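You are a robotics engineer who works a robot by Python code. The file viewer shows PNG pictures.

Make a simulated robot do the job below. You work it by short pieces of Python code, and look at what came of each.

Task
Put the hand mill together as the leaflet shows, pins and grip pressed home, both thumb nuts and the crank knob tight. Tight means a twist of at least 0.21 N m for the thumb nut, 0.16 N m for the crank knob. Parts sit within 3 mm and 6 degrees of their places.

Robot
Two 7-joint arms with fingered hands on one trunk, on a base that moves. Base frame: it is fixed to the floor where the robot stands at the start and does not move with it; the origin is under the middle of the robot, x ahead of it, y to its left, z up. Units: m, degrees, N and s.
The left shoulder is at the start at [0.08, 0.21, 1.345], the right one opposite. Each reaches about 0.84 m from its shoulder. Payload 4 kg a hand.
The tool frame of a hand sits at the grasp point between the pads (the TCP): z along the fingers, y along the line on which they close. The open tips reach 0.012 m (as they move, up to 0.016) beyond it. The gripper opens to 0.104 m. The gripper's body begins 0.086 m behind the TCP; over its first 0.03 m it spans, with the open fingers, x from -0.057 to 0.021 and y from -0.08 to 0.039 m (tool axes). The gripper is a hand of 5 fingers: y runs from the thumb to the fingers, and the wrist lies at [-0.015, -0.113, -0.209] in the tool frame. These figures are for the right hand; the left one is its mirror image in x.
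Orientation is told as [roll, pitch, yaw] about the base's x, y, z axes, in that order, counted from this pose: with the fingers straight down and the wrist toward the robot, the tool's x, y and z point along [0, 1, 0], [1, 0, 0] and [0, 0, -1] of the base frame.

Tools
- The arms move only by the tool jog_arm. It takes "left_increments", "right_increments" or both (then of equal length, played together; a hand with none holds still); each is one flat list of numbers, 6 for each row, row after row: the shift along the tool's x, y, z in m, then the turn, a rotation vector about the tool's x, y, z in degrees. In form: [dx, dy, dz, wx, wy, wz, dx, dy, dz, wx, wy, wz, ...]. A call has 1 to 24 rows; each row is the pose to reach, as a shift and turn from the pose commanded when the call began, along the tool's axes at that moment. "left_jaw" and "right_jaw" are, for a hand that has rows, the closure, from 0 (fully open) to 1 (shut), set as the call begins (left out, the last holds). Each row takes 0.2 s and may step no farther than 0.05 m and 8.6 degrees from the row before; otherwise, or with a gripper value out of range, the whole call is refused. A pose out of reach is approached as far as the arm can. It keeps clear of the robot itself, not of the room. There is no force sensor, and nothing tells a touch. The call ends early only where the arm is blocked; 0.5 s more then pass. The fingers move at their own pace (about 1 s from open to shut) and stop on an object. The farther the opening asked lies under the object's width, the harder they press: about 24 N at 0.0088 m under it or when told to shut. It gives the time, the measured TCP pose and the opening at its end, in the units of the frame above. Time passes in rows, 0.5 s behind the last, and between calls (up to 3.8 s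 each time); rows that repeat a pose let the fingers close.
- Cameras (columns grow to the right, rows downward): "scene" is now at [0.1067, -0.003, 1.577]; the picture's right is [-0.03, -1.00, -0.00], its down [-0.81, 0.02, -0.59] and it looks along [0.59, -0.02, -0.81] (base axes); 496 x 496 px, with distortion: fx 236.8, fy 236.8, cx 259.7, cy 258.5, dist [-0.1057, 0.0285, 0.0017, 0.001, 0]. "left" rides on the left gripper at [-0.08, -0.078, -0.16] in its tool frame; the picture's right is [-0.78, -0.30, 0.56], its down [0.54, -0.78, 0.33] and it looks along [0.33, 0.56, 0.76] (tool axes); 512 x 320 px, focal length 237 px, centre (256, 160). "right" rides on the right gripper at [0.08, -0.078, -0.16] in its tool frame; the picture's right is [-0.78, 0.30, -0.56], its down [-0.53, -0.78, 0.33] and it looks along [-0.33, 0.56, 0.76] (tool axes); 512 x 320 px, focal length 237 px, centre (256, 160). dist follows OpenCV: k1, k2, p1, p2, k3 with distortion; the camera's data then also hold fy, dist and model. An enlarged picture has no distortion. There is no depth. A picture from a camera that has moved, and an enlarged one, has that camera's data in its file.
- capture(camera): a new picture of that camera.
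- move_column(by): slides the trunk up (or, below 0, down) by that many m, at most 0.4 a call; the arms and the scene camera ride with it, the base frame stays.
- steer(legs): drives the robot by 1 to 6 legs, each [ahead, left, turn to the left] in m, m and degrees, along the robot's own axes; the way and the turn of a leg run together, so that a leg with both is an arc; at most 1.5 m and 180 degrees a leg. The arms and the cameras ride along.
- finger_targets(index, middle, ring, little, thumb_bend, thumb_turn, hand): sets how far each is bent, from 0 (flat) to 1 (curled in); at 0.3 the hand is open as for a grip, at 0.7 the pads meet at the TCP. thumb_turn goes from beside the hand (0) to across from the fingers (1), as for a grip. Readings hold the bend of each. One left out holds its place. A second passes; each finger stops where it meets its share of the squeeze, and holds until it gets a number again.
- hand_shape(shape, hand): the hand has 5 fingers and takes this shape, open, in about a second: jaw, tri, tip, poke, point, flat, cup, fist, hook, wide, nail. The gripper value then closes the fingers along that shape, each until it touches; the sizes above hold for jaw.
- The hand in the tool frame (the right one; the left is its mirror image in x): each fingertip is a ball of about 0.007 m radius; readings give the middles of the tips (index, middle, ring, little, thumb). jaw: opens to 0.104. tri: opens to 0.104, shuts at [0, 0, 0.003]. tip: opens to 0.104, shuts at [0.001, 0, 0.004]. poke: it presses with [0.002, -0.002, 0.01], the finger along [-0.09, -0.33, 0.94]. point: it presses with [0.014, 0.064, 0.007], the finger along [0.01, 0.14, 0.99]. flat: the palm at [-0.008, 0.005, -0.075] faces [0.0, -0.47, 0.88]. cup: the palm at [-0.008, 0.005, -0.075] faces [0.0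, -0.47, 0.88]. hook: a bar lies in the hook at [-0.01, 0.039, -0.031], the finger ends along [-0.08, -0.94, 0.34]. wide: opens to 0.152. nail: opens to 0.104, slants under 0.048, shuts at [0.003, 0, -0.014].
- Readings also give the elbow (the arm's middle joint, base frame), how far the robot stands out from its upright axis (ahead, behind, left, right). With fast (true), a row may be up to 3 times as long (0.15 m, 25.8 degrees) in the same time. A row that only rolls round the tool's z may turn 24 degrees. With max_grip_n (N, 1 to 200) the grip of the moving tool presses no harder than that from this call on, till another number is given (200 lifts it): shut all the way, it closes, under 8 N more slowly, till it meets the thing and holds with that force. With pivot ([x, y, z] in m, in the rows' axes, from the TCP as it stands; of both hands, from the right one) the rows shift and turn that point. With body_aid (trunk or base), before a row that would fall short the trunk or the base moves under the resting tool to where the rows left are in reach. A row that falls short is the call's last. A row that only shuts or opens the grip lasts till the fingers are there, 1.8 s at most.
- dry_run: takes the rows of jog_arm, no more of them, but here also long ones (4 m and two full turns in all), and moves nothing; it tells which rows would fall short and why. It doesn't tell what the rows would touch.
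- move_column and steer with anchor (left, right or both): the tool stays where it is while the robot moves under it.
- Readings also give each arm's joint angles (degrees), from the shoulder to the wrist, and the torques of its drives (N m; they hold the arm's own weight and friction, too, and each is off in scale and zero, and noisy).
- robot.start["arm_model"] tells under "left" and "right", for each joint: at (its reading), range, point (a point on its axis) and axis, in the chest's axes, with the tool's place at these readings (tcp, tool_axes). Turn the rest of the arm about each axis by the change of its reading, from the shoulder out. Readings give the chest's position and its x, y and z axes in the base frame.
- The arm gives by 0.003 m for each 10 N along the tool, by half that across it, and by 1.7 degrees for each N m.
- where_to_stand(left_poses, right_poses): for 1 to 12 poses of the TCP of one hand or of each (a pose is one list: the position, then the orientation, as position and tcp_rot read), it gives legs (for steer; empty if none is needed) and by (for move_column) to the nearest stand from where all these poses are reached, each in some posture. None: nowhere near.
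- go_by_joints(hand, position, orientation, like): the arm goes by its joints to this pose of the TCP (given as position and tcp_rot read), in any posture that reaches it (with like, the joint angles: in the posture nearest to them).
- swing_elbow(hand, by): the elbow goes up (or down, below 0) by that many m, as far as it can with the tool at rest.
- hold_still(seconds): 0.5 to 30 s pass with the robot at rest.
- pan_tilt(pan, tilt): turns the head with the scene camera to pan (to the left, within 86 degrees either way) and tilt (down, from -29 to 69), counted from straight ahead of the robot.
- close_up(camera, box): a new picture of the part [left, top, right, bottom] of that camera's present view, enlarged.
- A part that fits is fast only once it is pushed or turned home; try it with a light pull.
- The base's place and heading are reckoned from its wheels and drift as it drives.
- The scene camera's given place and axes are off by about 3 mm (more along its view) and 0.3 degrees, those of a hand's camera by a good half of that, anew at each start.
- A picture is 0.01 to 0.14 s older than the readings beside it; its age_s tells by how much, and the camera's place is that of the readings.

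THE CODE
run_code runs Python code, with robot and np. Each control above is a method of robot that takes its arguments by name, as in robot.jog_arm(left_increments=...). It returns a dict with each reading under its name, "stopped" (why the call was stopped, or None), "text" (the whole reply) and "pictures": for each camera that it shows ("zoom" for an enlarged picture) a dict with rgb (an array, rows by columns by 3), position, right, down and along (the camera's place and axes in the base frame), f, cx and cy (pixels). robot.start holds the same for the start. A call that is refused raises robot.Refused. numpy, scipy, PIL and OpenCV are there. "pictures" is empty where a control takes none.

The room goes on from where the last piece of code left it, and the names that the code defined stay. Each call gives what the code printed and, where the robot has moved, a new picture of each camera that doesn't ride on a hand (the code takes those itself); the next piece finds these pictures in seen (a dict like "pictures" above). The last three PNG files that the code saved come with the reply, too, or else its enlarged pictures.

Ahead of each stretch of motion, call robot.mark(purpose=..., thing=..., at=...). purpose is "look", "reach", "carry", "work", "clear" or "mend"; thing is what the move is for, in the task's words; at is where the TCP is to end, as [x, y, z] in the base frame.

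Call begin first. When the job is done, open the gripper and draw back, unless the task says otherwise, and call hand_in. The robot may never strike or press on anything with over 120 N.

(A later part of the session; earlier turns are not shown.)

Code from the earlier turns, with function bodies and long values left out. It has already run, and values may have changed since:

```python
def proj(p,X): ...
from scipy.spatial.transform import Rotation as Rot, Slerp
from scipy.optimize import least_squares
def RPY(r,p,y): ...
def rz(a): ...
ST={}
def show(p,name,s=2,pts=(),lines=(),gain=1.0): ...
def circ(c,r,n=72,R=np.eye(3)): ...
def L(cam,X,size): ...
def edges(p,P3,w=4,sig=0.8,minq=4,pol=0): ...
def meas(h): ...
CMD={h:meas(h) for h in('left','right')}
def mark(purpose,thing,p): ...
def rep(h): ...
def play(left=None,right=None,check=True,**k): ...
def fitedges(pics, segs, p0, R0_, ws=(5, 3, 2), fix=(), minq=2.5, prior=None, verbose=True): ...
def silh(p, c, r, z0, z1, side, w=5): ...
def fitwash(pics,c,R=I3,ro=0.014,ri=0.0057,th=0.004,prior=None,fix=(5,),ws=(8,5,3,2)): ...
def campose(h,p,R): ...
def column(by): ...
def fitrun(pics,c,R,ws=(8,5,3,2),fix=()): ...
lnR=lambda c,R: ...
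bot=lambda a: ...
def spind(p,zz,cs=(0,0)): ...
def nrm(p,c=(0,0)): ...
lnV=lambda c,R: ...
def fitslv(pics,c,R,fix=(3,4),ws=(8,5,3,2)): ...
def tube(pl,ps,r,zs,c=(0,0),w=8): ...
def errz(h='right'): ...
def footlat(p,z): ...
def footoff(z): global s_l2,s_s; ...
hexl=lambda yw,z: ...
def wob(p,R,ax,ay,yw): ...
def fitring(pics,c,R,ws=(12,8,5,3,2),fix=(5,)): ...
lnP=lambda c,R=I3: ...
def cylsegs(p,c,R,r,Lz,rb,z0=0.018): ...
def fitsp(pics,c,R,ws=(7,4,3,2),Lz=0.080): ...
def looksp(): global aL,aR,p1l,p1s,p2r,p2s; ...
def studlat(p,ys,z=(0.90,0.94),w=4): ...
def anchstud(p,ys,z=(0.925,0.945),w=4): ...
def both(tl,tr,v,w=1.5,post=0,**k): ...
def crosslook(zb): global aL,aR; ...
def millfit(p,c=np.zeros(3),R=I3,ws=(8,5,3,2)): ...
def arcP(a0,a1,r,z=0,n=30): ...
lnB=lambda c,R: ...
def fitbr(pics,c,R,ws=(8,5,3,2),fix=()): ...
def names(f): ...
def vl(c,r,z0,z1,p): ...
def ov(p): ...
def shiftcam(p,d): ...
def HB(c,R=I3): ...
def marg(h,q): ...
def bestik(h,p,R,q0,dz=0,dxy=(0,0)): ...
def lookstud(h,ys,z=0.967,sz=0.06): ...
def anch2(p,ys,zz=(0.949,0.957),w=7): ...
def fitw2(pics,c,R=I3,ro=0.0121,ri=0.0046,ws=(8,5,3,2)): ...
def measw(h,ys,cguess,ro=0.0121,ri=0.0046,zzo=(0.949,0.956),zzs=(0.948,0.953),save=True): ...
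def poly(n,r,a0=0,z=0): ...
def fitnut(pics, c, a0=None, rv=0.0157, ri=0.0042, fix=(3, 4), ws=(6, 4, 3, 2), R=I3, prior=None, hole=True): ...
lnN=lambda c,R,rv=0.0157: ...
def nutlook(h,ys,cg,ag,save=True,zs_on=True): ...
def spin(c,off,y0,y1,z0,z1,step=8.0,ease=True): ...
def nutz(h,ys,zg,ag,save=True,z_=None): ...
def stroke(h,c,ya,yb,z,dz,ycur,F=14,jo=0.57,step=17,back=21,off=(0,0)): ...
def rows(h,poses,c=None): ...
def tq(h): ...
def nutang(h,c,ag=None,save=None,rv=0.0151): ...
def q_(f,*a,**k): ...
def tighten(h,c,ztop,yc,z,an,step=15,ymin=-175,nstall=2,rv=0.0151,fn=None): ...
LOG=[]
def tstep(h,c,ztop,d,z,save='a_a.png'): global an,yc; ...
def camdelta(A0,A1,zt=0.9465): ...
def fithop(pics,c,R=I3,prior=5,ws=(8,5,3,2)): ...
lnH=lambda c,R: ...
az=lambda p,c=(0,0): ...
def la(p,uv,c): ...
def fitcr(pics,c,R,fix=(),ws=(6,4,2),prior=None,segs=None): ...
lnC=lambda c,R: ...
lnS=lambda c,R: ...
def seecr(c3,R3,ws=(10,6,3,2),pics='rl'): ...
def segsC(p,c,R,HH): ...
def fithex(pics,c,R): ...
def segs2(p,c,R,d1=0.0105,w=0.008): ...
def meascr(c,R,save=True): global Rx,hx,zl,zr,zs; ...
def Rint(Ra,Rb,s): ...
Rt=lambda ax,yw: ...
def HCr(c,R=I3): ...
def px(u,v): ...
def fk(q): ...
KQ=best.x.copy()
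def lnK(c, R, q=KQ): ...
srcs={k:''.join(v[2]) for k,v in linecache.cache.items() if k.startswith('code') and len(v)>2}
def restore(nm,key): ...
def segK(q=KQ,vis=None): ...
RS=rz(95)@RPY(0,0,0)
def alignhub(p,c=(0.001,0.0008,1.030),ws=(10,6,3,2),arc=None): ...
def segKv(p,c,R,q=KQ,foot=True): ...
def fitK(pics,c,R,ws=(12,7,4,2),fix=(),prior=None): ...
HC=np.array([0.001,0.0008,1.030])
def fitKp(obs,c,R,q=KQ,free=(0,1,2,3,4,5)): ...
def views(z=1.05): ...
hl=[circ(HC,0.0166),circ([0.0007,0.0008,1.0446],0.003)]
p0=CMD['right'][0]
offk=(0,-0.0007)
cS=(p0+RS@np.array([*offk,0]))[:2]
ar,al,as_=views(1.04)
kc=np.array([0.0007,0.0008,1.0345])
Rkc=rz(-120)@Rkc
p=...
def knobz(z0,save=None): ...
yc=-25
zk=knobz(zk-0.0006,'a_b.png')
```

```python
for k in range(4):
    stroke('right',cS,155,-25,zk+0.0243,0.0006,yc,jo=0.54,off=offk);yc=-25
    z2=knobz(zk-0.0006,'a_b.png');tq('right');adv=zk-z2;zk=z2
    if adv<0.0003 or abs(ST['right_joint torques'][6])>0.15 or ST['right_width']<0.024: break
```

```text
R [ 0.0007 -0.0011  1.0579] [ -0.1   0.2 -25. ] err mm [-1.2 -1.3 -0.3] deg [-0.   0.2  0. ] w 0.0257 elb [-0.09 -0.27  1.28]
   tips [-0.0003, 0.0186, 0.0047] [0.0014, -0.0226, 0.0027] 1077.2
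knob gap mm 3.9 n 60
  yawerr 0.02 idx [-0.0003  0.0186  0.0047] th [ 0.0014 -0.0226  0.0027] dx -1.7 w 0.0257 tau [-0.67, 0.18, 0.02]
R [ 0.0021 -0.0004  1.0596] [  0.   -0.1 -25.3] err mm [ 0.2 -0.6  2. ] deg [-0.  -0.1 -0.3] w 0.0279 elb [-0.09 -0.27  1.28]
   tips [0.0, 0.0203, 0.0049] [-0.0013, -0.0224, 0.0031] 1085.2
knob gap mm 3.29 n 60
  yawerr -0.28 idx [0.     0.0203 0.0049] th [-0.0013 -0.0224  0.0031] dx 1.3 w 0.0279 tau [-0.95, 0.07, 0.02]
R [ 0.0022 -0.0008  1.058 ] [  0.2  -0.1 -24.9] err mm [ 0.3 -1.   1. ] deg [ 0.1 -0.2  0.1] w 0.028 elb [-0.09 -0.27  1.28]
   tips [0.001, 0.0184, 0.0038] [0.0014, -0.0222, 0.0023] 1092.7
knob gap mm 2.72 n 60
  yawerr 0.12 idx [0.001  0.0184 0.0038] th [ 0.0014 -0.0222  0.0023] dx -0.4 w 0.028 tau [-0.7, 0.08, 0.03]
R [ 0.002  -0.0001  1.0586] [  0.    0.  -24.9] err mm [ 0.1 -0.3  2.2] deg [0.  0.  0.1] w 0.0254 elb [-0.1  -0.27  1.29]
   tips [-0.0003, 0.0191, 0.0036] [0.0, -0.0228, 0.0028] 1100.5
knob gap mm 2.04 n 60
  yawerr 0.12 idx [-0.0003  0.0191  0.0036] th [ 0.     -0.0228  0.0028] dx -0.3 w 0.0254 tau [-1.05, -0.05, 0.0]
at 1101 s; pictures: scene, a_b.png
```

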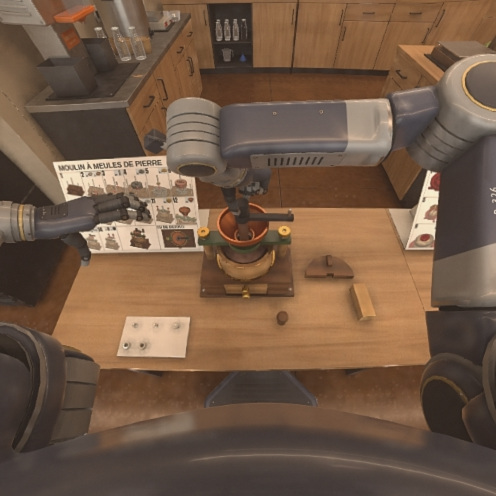

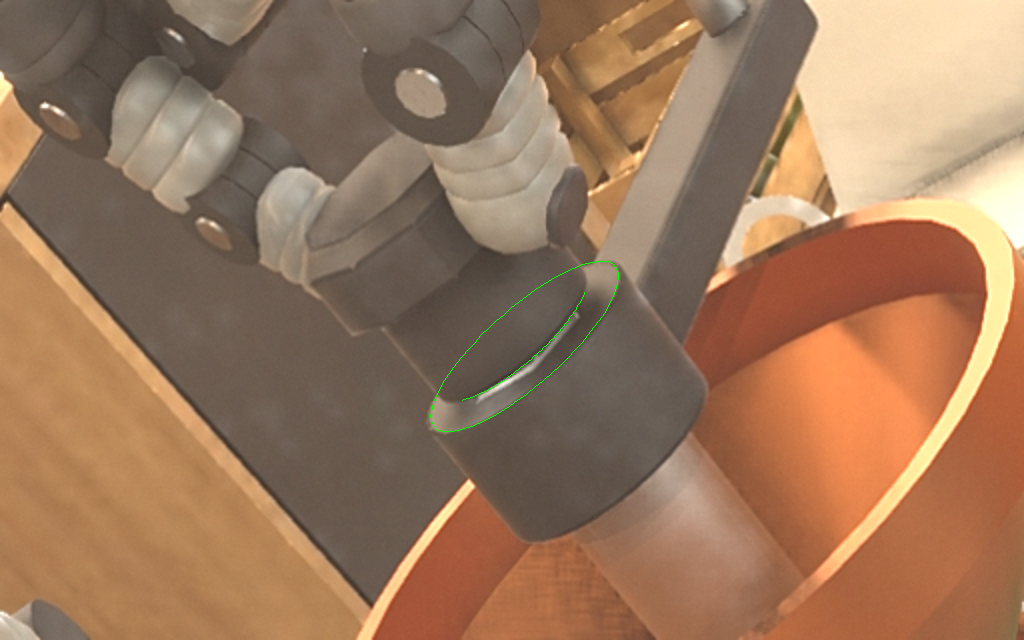

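```python
stroke('right',cS,155,-25,zk+0.0243,0.0006,yc,jo=0.54,off=offk);yc=-25
zk=knobz(zk-0.0006,'a_b.png');tq('right')
def knobang(a0=None,save=None,z=None):
    z=zk if z is None else z
    p=L('right',[0,0,z+0.024],0.055);c=np.array([HC[0],HC[1],z]);best=None
    rv,rt,rf,hf,h1,h2=KQ[3:];P1=poly(10,rv,0,h1);P2=poly(10,rt,0,h2);S=[[P1[i],P1[i+1]] for i in range(10)]+[[P2[i],P2[i+1]] for i in range(10)]
    for a in([0,9,18,27] if a0 is None else [a0-5,a0,a0+5]):
        for dx_,dy_ in((0,0),(.001,0),(-.001,0),(0,.001),(0,-.001)):
            c1,R1=fitedges([p],[S],c+[dx_,dy_,0],rz(a),ws=(8,4,2),fix=(2,3,4),minq=1.5,verbose=False)
            sc=sum(len(edges(p,c1+(s_[0]+np.linspace(.1,.9,10)[:,None]*(s_[1]-s_[0]))@R1.T,1.25,minq=1.5)) for s_ in S)
            if best is None or sc>best[0]: best=(sc,c1,R1)
    sc,c1,R1=best;an=Rot.from_matrix(R1).as_euler('zyx',degrees=True)[0]%36
    if save: show(p,save,2,lines=lnK(c1,R1),gain=1.4)
    return an,c1,sc
ak,ck,sc=knobang(save='a_a.png');print(ak,ck,sc)
```

```text
R [0.0029 0.0008 1.0573] [  0.    0.  -24.8] err mm [1.  0.6 1.6] deg [0.  0.  0.2] w 0.0252 elb [-0.09 -0.27  1.29]
   tips [0.0, 0.0198, 0.0039] [0.0008, -0.0227, 0.0023] 1108.8
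knob gap mm 1.56 n 60
  yawerr 0.22 idx [0.     0.0198 0.0039] th [ 0.0008 -0.0227  0.0023] dx -0.8 w 0.0252 tau [-0.62, -0.13, -0.02]
11.34065465168489 [0.0017 0.0001 1.0316] 200
at 1109 s; pictures: scene, a_b.png, a_a.png
```

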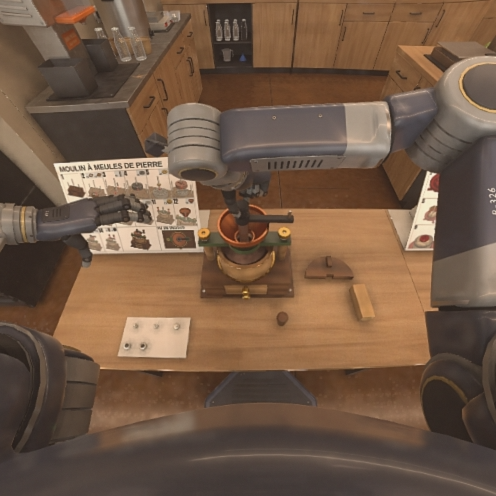

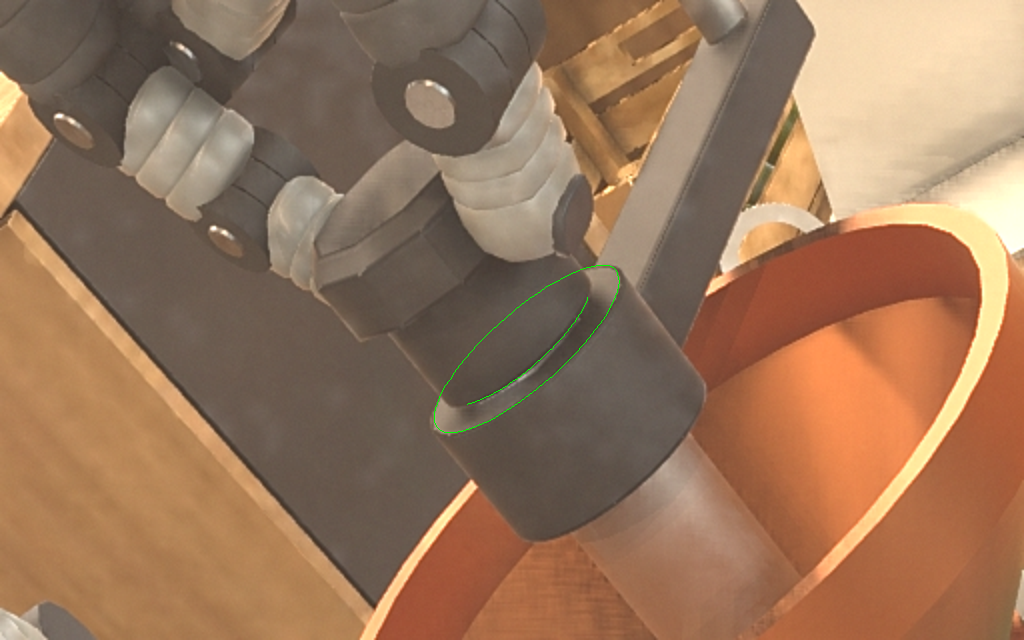

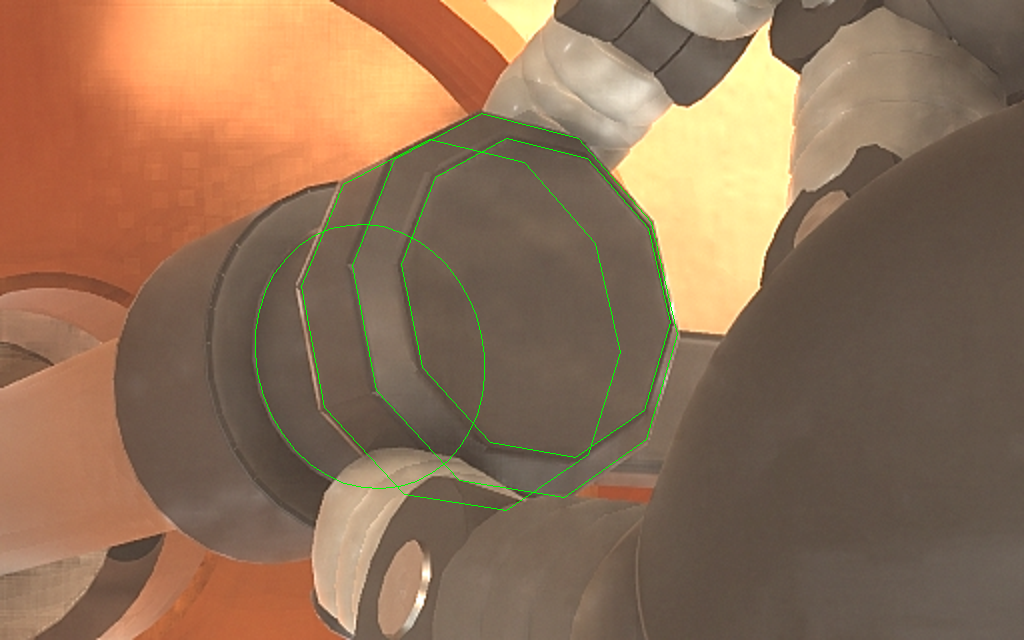

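```python
zt=zk+0.0238
play(right=[CMD['right']]+spin(cS,offk,yc,137,CMD['right'][0][2],zt,step=21),rj=0.54,quiet=True);yc=137
play(right=[CMD['right']]+spin(cS,offk,137,65,zt,zt-0.0002,step=17),rj=1.0,max_grip_n=200,quiet=True);yc=65;zt-=0.0002
def chk(a_exp,save='a_a.png'):
    p,R=meas('right');ye=np.degrees(Rot.from_matrix(R@CMD['right'][1].T).as_rotvec())[2];e=np.linalg.norm((p-CMD['right'][0])[:2])
    an,c1,sc=knobang(a_exp%36,save);lag=(an-a_exp+18)%36-18
    print(round(yc),'ang',round(an,1),'lag',round(lag,1),'perr',round(e*1000,1),end='');tq('right');return an,lag,ye,ST['right_joint torques'][6],e
ak,lag,ye,t7,e=chk(ak-72);zk=knobz(zk-0.0002,'a_b.png')
```

```text
65 ang 14.4 lag 3.1 perr 1.2  yawerr 0.12 idx [0.0001 0.0181 0.004 ] th [-0.0008 -0.0228  0.0027] dx 0.9 w 0.0203 tau [0.13, 0.41, 0.02]
knob gap mm 1.29 n 60
at 1116 s; pictures: scene, a_a.png, a_b.png
```

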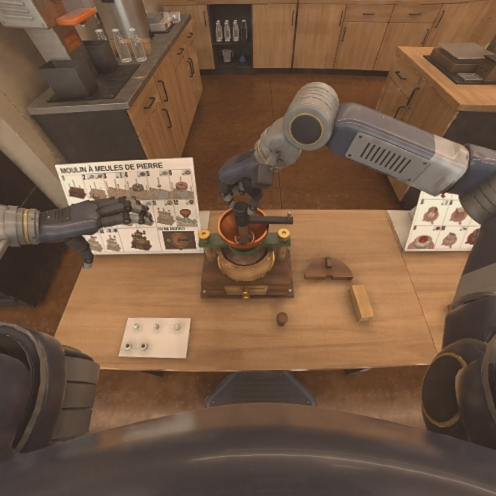

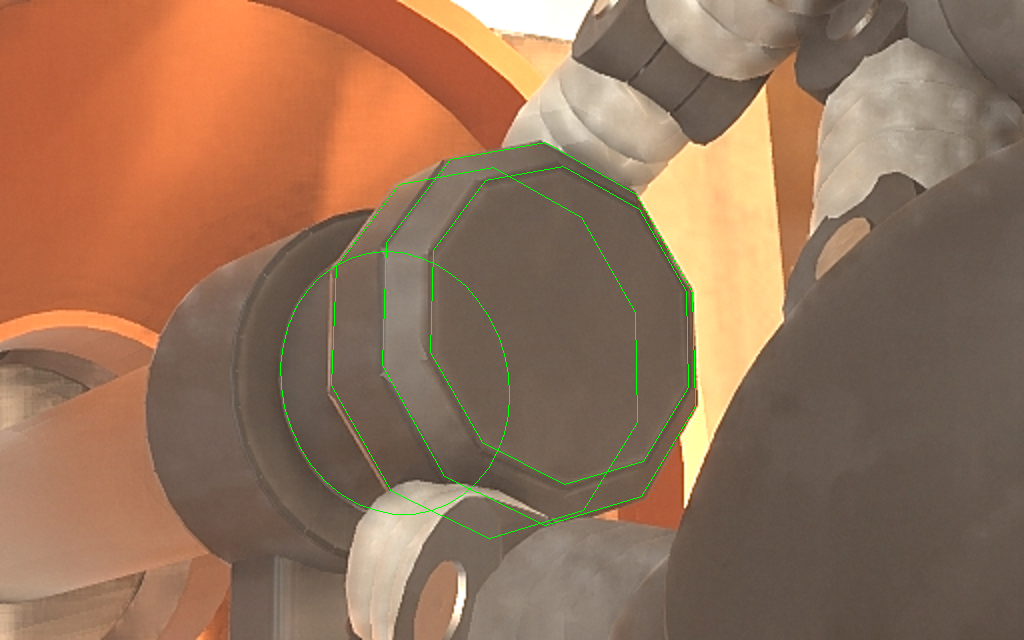

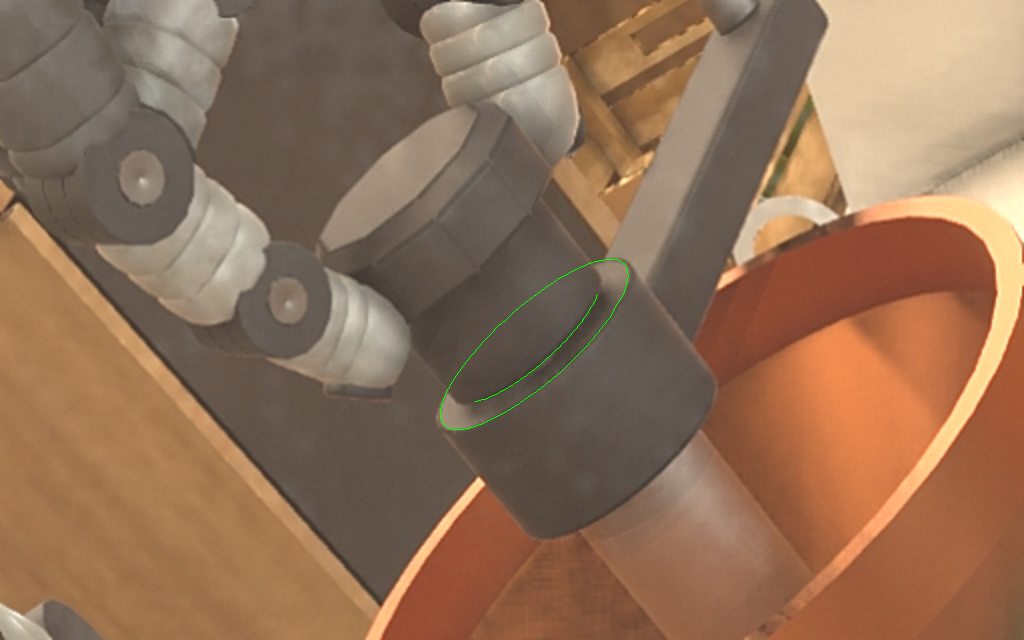

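```python
for tgt in(20,-25):
    d_=yc-tgt
    play(right=spin(cS,offk,yc,tgt,zt,zt-0.00015,step=15),quiet=True);yc=tgt;zt-=0.00015
    ak,lag,ye,t7,e=chk(ak-d_)
    if abs(t7)>0.15 or e>0.005: break
zk=knobz(zk-0.0003,'a_b.png')
```

```text
20 ang 6.6 lag 1.2 perr 1.6  yawerr 0.22 idx [0.0001 0.0181 0.004 ] th [-0.0001 -0.0224  0.0027] dx 0.2 w 0.0203 tau [-0.41, 0.32, 0.06]
-25 ang 32.8 lag -0.8 perr 1.7  yawerr -0.28 idx [0.0003 0.0187 0.0043] th [-0.0001 -0.0224  0.0027] dx 0.4 w 0.0203 tau [-0.2, 0.11, -0.02]
knob gap mm 0.94 n 60
at 1119 s; pictures: scene, a_a.png, a_b.png
```

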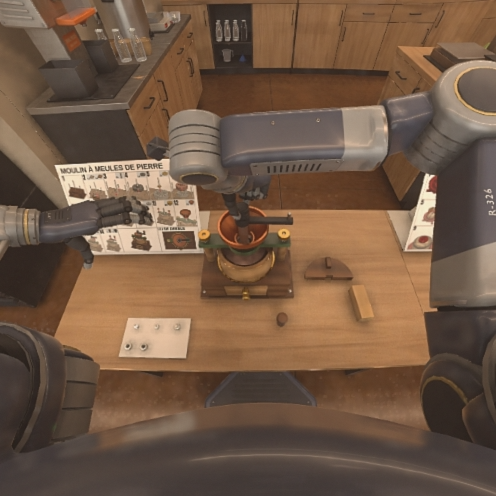

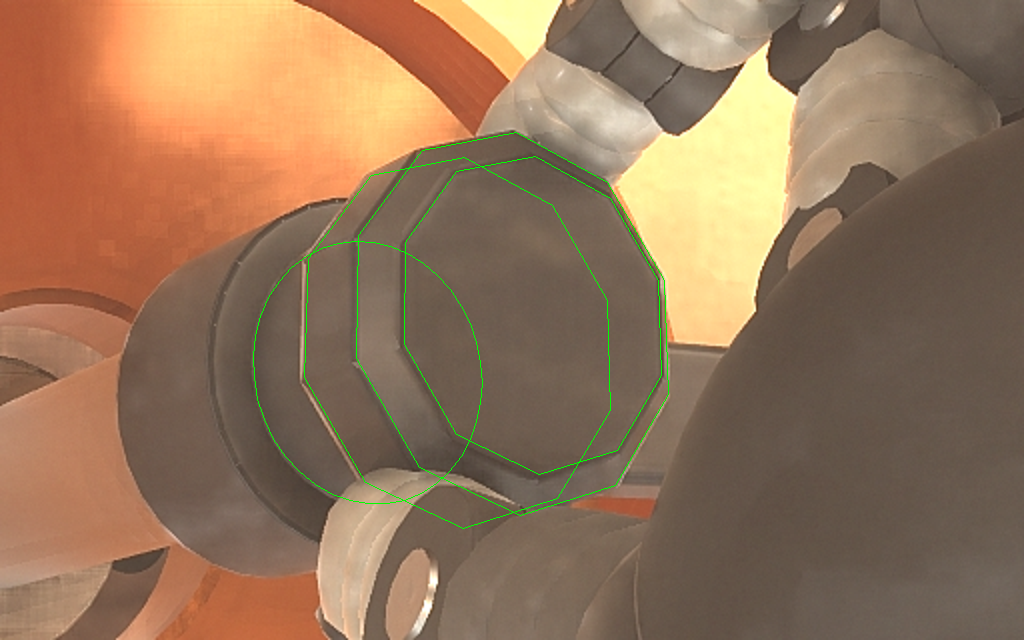

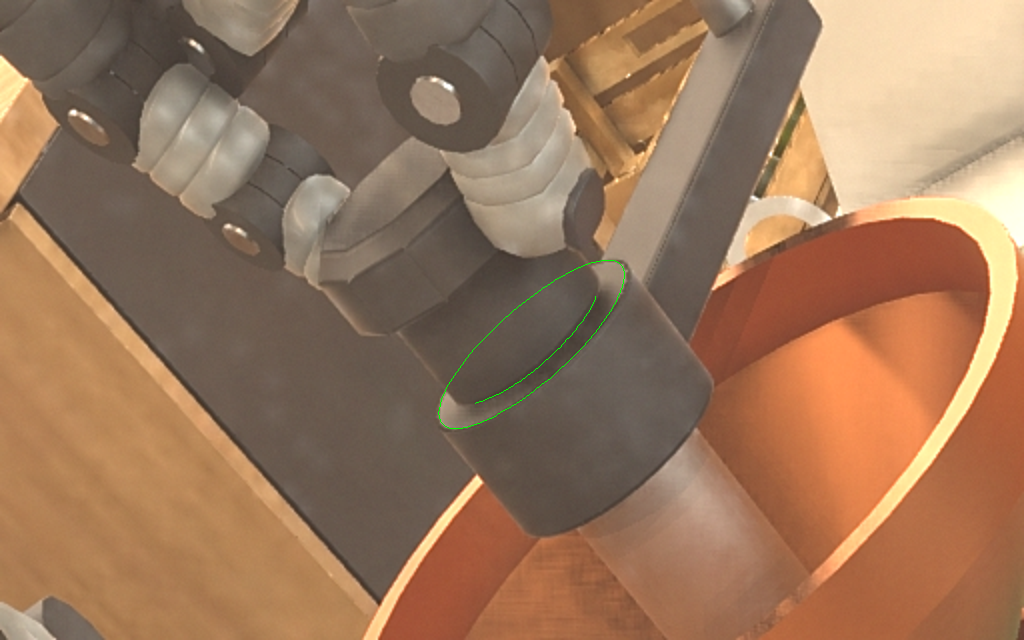

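```python
zt=zk+0.0238
play(right=[CMD['right']]+spin(cS,offk,yc,157,CMD['right'][0][2],zt,step=21),rj=0.54,quiet=True);yc=157
play(right=[CMD['right']]+spin(cS,offk,157,121,zt,zt-0.0001,step=14),rj=1.0,max_grip_n=200,quiet=True);yc=121
ak,lag,ye,t7,e=chk(ak-36)
while yc>-5 and abs(t7)<0.13 and e<0.005 and lag<5:
    play(right=spin(cS,offk,yc,yc-30,zt,zt-0.0001,step=15),quiet=True);yc-=30;zt-=0.0001
    ak,lag,ye,t7,e=chk(ak-30)
zk=knobz(zk-0.0003,'a_b.png')
```

```text
121 ang 3.2 lag 6.3 perr 1.2  yawerr -0.08 idx [0.0006 0.0197 0.0039] th [ 0.0001 -0.0212  0.0024] dx 0.5 w 0.025 tau [1.01, 0.66, -0.02]
knob gap mm 0.8 n 60
at 1125 s; pictures: scene, a_a.png, a_b.png
```

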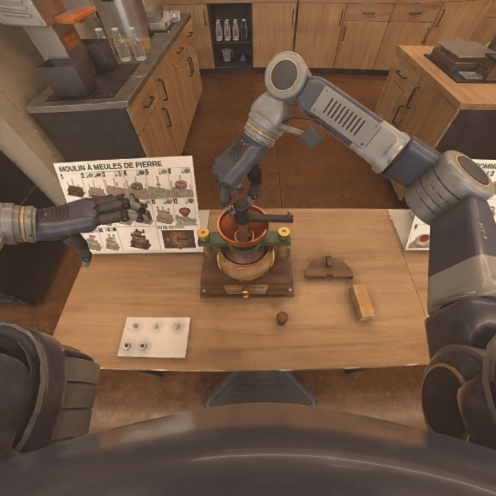

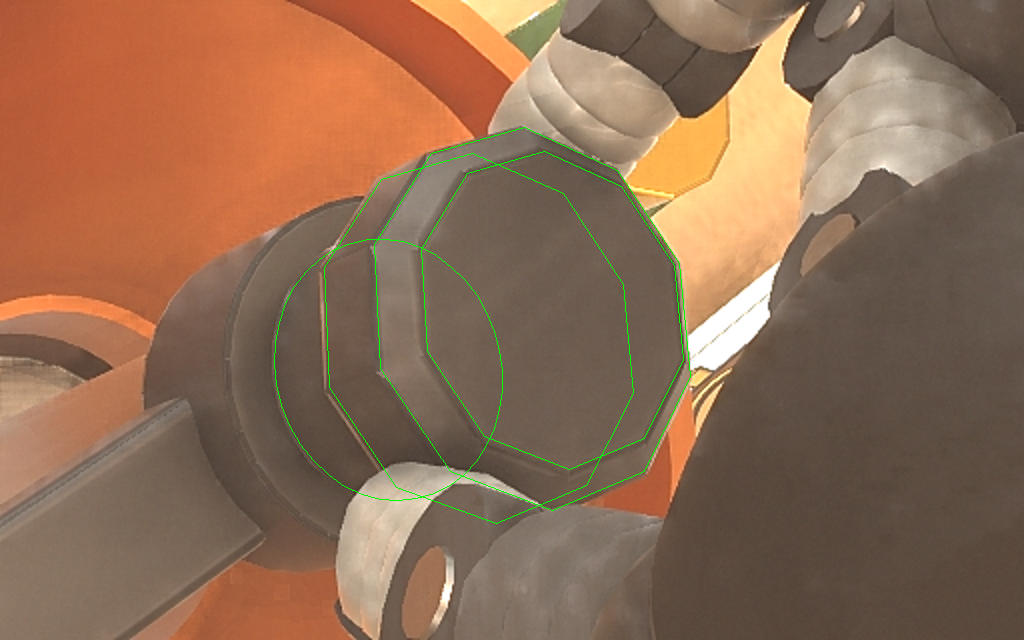

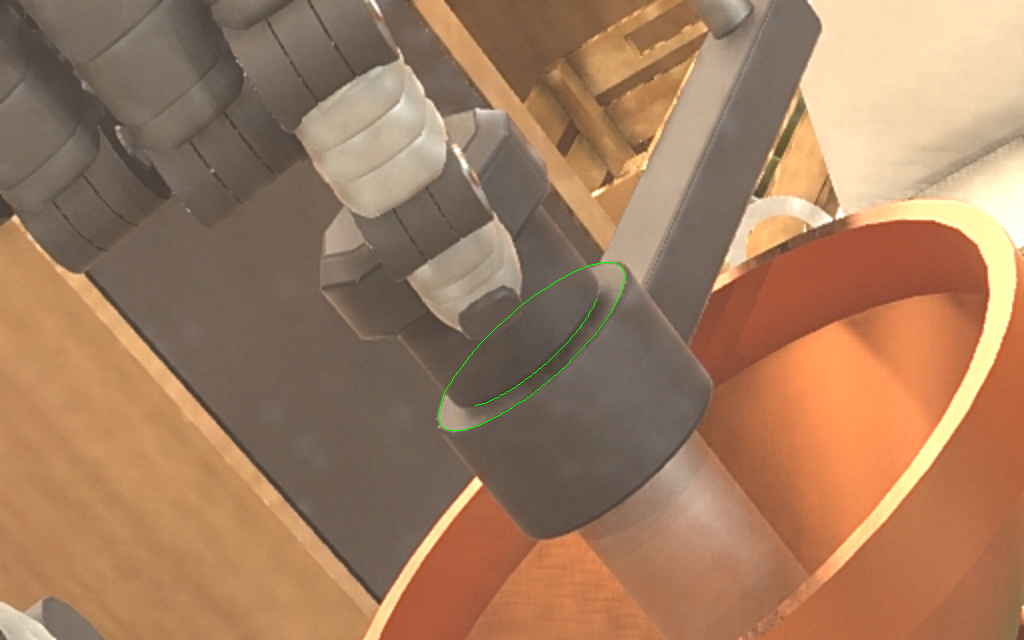

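```python
lag=0
while yc>5 and abs(t7)<0.12 and e<0.005 and lag<4:
    play(right=spin(cS,offk,yc,yc-28,zt,zt-0.0001,step=14),quiet=True);yc-=28;zt-=0.0001
    ak,lag,ye,t7,e=chk(ak-28)
zk=knobz(zk-0.0002,'a_b.png')
```

```text
93 ang 10.1 lag -1.1 perr 1.3  yawerr -0.18 idx [0.0006 0.0197 0.0039] th [ 0.0001 -0.0212  0.0024] dx 0.5 w 0.0255 tau [0.62, 0.65, 0.0]
65 ang 20.4 lag 2.4 perr 1.1  yawerr 0.22 idx [0.0005 0.0203 0.0026] th [-0.001  -0.021   0.0031] dx 1.5 w 0.0244 tau [-0.75, 0.84, 0.05]
37 ang 5.1 lag 12.7 perr 2.5  yawerr 1.12 idx [0.0008 0.0197 0.0029] th [-0.0064 -0.0206  0.0017] dx 7.2 w 0.024 tau [-1.4, 0.02, 0.09]
knob gap mm 0.64 n 60
at 1128 s; pictures: scene, a_a.png, a_b.png
```

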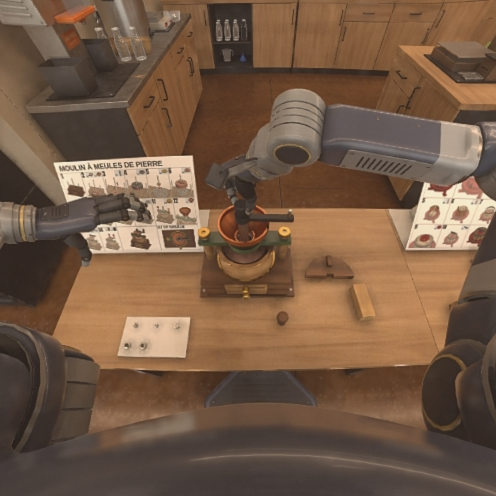

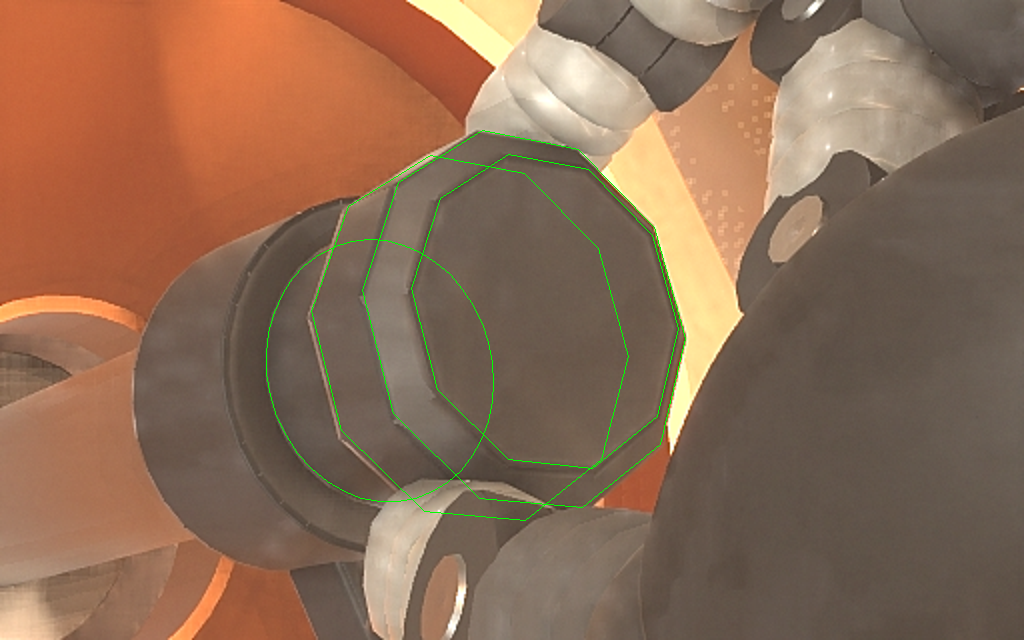

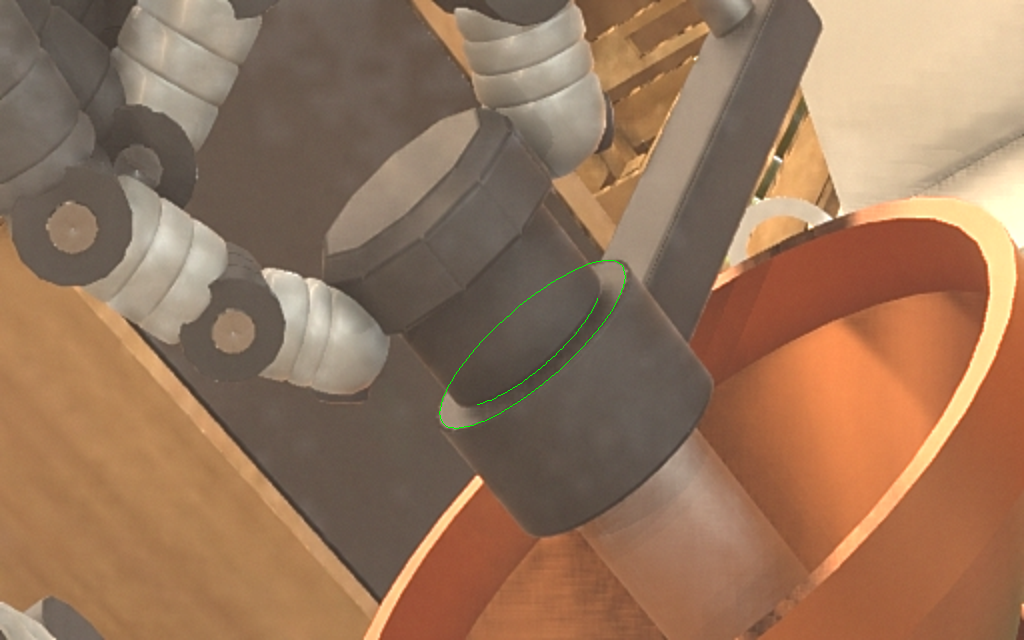

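```python
for l in LOG: print(np.round(l,2))
print(ST['right_joint torques'],ST['right_joint angles']);rep('right')
h='right';q=np.array(ST[h+'_joint angles']);p_,R_,Ps,As=fk(h,q,True)
J=np.array([np.r_[R_.T@np.cross(As[i],p_-Ps[i]),R_.T@As[i]] for i in range(7)]);print(np.round(J,3))
```

```text
[ 6.94 15.71 -0.22 -0.03]
[-13.06  23.43  -0.02  -0.15]
[-33.06   0.01  -0.32  -0.25]
[-53.06  14.53   0.18  -0.03]
[-73.06  21.23   0.08  -0.21]
[-93.06   5.51   0.18  -0.13]
[-113.06   16.93    0.38   -0.17]
[-133.06   25.93    0.28   -0.26]
[-153.06    8.05    0.58   -0.42]
[-168.06    4.32   -0.82    0.18]
[2.42, 12.48, 4.11, -2.58, -1.4, 0.02, 0.09] [22.6, 103.9, -84.5, 101.9, 78.9, -64.9, 47.1]
R [0.0002 0.0028 1.0552] [ 0.5  0.  38.1] err mm [-1.7  1.9  0.8] deg [0.4 0.3 1.1] w 0.024 elb [-0.11 -0.38  1.26]
[[-0.448 -0.035 -0.005 -0.011 -0.003  1.   ]
 [-0.112  0.064 -0.247 -0.48  -0.877 -0.008]
 [ 0.173  0.121 -0.363 -0.849  0.467 -0.248]
 [ 0.274 -0.256  0.101  0.174 -0.196 -0.965]
 [ 0.16  -0.139  0.064  0.663  0.748 -0.032]
 [ 0.172  0.136 -0.086 -0.681  0.585 -0.441]
 [ 0.035  0.012 -0.009  0.     0.602  0.799]]
at 1128 s; pictures: none, as the robot has not moved
```

```python
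KL=[(yc,ak,list(ST['right_joint torques']),list(ST['right_joint angles']))]
ox=0.0
def kstep(d_,dox):
    global yc,ox,ak
    ps=[]
    for f_ in(0.5,1):
        R=rz(yc-d_*f_)@RPY(0,0,0);p=np.r_[cS,0]-R@np.array([ox+dox*f_,offk[1],0]);p[2]=zt;ps.append((p,R))
    play(right=ps);yc-=d_;ox+=dox
    a0=ak;ak,lag,ye,t7,e=chk(ak-d_*0.7);print('  moved',round((a0-ak+10)%36-10,1),ST['right_joint torques'])
    KL.append((yc,ak,list(ST['right_joint torques']),list(ST['right_joint angles'])))
kstep(8,0.0025)
zk=knobz(zk,'a_b.png')
```

```text
R [ 0.0065 -0.0043  1.0556] [ 0.1  0.  29.4] err mm [ 3.4 -3.   1.2] deg [0.1 0.  0.4] w 0.0241 elb [-0.11 -0.38  1.27]
29 ang 5.9 lag 6.4 perr 4.5  yawerr 0.42 idx [0.0025 0.019  0.0033] th [-0.0011 -0.0209  0.0031] dx 3.6 w 0.0241 tau [0.03, 1.2, 0.27]
  moved -0.8 [-3.45, 10.73, 4.83, -0.66, 0.03, 1.2, 0.27]
knob gap mm 1.3 n 60
at 1129 s; pictures: scene, a_a.png, a_b.png
```

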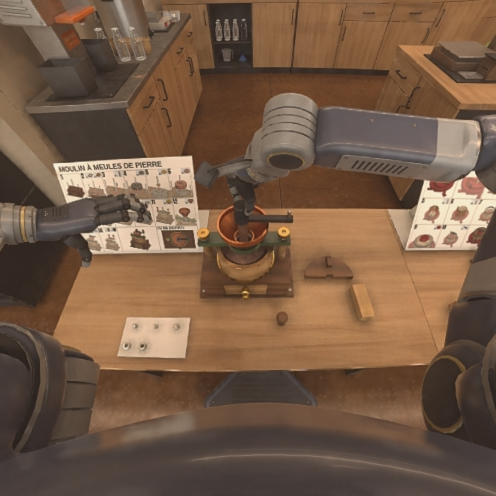

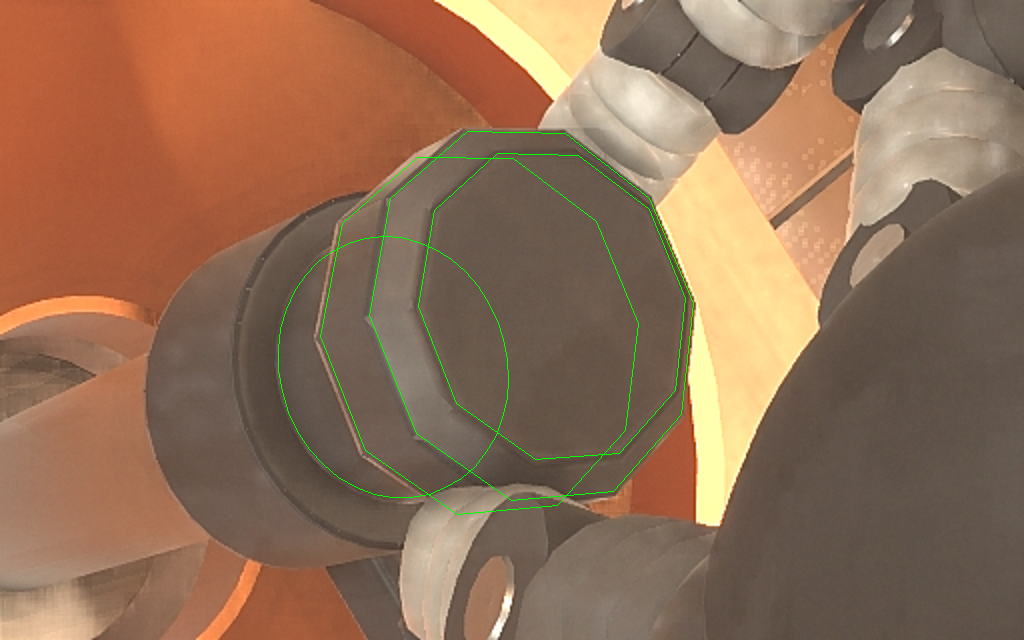

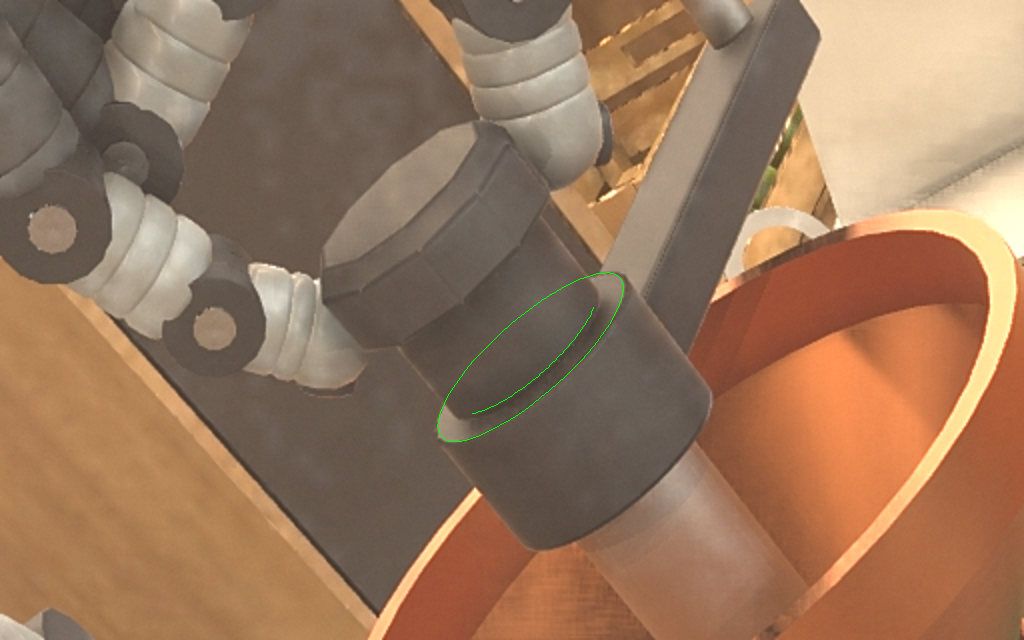

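```python
mark('clear','crank knob',CMD['right'][0]+[0,0,0.04])
R=CMD['right'][1];p=np.r_[cS,zt+0.001]
play(right=[CMD['right'],(p,R)],rj=0.5)
tq('right');print(ST['right_joint torques'],ST['right_joint angles'])
tau_free=np.array(ST['right_joint torques']);q_free=np.array(ST['right_joint angles'])
def wrench(h,q,d,w=(0.6,0.6,0.8,1,5,5,30)):
    p_,R_,Ps,As=fk(h,np.array(q),True)
    J=np.array([np.r_[R_.T@np.cross(As[i],p_-Ps[i]),R_.T@As[i]] for i in range(7)]);w=np.array(w,float)
    A=np.vstack([J*w[:,None],np.diag([0.02,0.02,0.1,1/0.1,1/0.05,0.5])]);b=np.r_[-np.array(d)*w,np.zeros(6)]
    x_=np.linalg.lstsq(A,b,rcond=None)[0];C=np.linalg.inv(A.T@A);return np.round(x_,2),round(float(np.sqrt(C[5,5])),2),np.round(J@x_+d,2)
for l in KL: print(wrench('right',l[3],np.array(l[2])-tau_free))
print(chk(ak));zk=knobz(1.0306,'a_b.png')
```

```text
R [ 0.0024 -0.0006  1.0567] [ 0.1  0.  29.1] err mm [ 1.2 -1.1  1.3] deg [0.1 0.  0.1] w 0.0529 elb [-0.12 -0.37  1.27]
  yawerr 0.12 idx [0.0001 0.033  0.0036] th [ 0.0002 -0.0341  0.0031] dx -0.1 w 0.0529 tau [-0.86, 0.26, -0.01]
[0.6, 11.83, 4.3, -1.26, -0.86, 0.26, -0.01] [20.5, 106.3, -86.1, 102.8, 75.7, -68.7, 59.0]
(array([ 2.22, -1.21,  0.57, -0.  , -0.  , -0.2 ]), 0.06, array([ 0.67,  0.19, -0.11, -0.15,  0.02,  0.02, -0.  ]))
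(array([-5.76, -0.28, -2.02, -0.01,  0.  , -0.12]), 0.06, array([-1.59,  0.  ,  0.08, -0.72,  0.03, -0.03, -0.  ]))
29 ang 5.7 lag -0.1 perr 1.6  yawerr 0.12 idx [0.0001 0.033  0.0036] th [ 0.0002 -0.0341  0.0031] dx -0.1 w 0.0529 tau [-0.86, 0.26, -0.01]
(np.float64(5.726208707624373), np.float64(-0.14841185716836236), np.float64(0.11722006279091943), -0.01, np.float64(0.0016007636302806032))
knob gap mm 1.28 n 60
at 1131 s; pictures: scene, a_a.png, a_b.png
```

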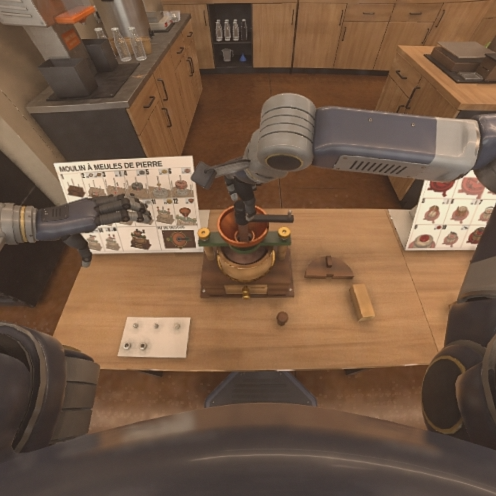

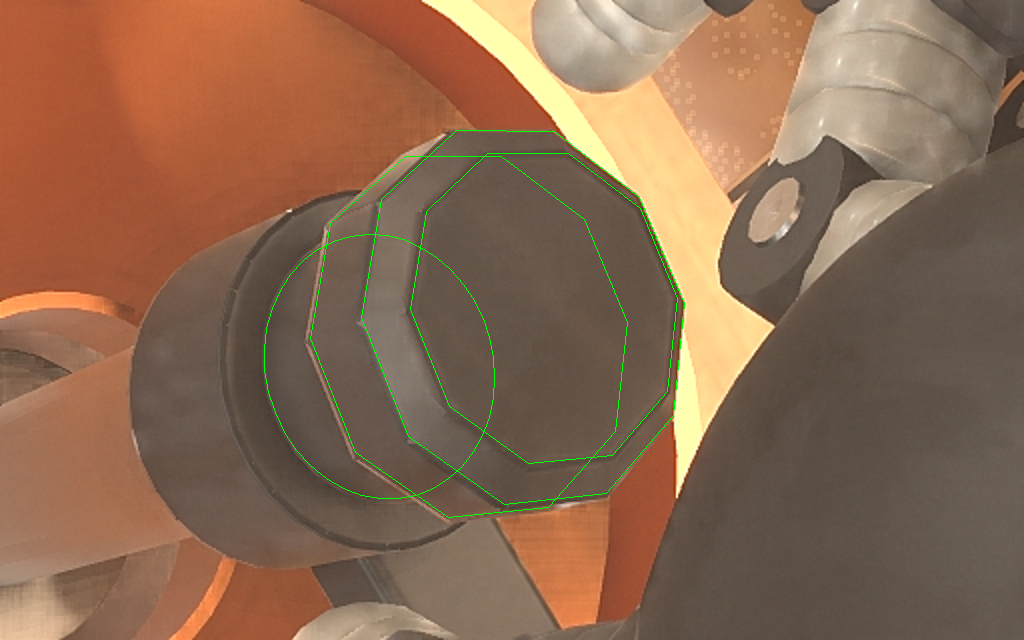

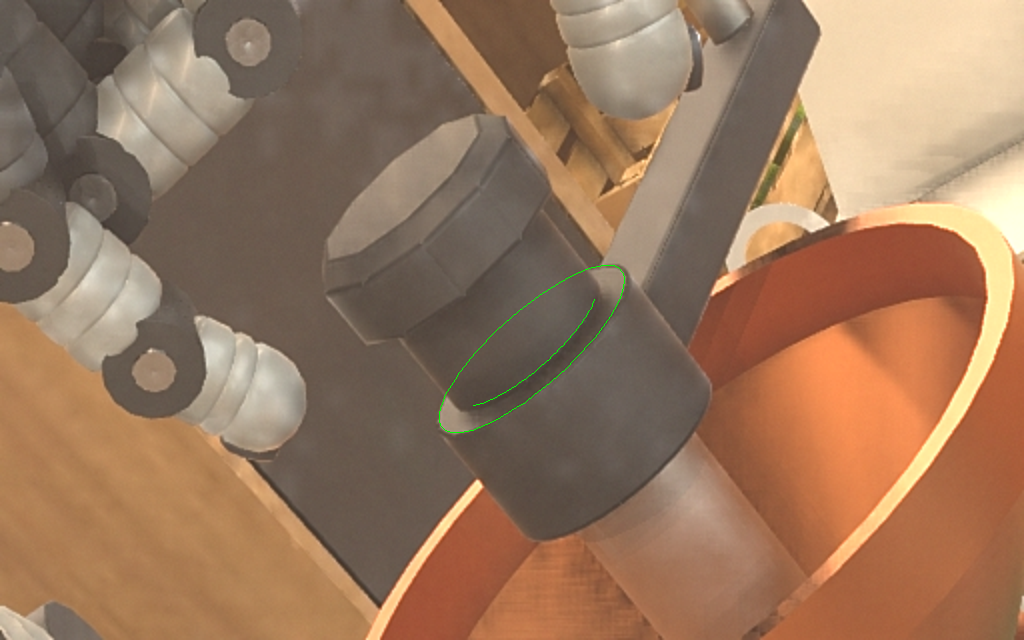

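```python
g0=np.array([-0.158,-0.096,0.79])
zs=L('scene',g0,0.05);zl=L('left',g0,0.07)
show(zs,'a_a.png',2,pts=[[-0.158,-0.096,0.814],[-0.158,-0.096,0.7605]]);show(zl,'a_b.png',2,pts=[[-0.158,-0.096,0.814],[-0.158,-0.096,0.7605]])
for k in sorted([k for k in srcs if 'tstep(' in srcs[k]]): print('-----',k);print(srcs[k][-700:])
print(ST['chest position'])
```

```text
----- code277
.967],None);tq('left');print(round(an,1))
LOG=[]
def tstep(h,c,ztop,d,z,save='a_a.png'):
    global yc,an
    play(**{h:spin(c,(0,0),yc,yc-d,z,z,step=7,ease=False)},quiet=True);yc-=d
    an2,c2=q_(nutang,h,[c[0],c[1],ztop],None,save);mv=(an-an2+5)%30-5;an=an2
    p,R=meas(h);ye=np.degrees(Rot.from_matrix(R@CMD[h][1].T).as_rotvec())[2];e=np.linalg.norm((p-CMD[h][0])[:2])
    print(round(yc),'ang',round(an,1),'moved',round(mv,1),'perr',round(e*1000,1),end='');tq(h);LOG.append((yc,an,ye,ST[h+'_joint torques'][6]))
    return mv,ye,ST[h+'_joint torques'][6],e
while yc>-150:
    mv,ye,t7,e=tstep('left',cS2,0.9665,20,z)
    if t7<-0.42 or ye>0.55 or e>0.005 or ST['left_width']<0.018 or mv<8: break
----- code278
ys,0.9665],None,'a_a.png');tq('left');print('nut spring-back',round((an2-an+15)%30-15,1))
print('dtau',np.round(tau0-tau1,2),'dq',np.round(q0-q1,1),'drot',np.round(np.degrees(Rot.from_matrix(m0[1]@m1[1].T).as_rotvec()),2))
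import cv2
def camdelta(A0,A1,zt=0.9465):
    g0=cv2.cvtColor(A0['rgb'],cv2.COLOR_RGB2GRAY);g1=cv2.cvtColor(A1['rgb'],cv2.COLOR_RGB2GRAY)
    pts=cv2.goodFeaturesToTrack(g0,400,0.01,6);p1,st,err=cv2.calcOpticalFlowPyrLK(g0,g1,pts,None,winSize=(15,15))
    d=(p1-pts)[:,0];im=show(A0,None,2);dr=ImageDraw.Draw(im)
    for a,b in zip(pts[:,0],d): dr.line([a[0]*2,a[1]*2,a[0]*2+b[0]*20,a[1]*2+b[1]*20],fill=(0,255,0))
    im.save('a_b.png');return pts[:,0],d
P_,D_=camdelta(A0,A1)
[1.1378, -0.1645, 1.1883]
at 1131 s; pictures: a_a.png, a_b.png
```

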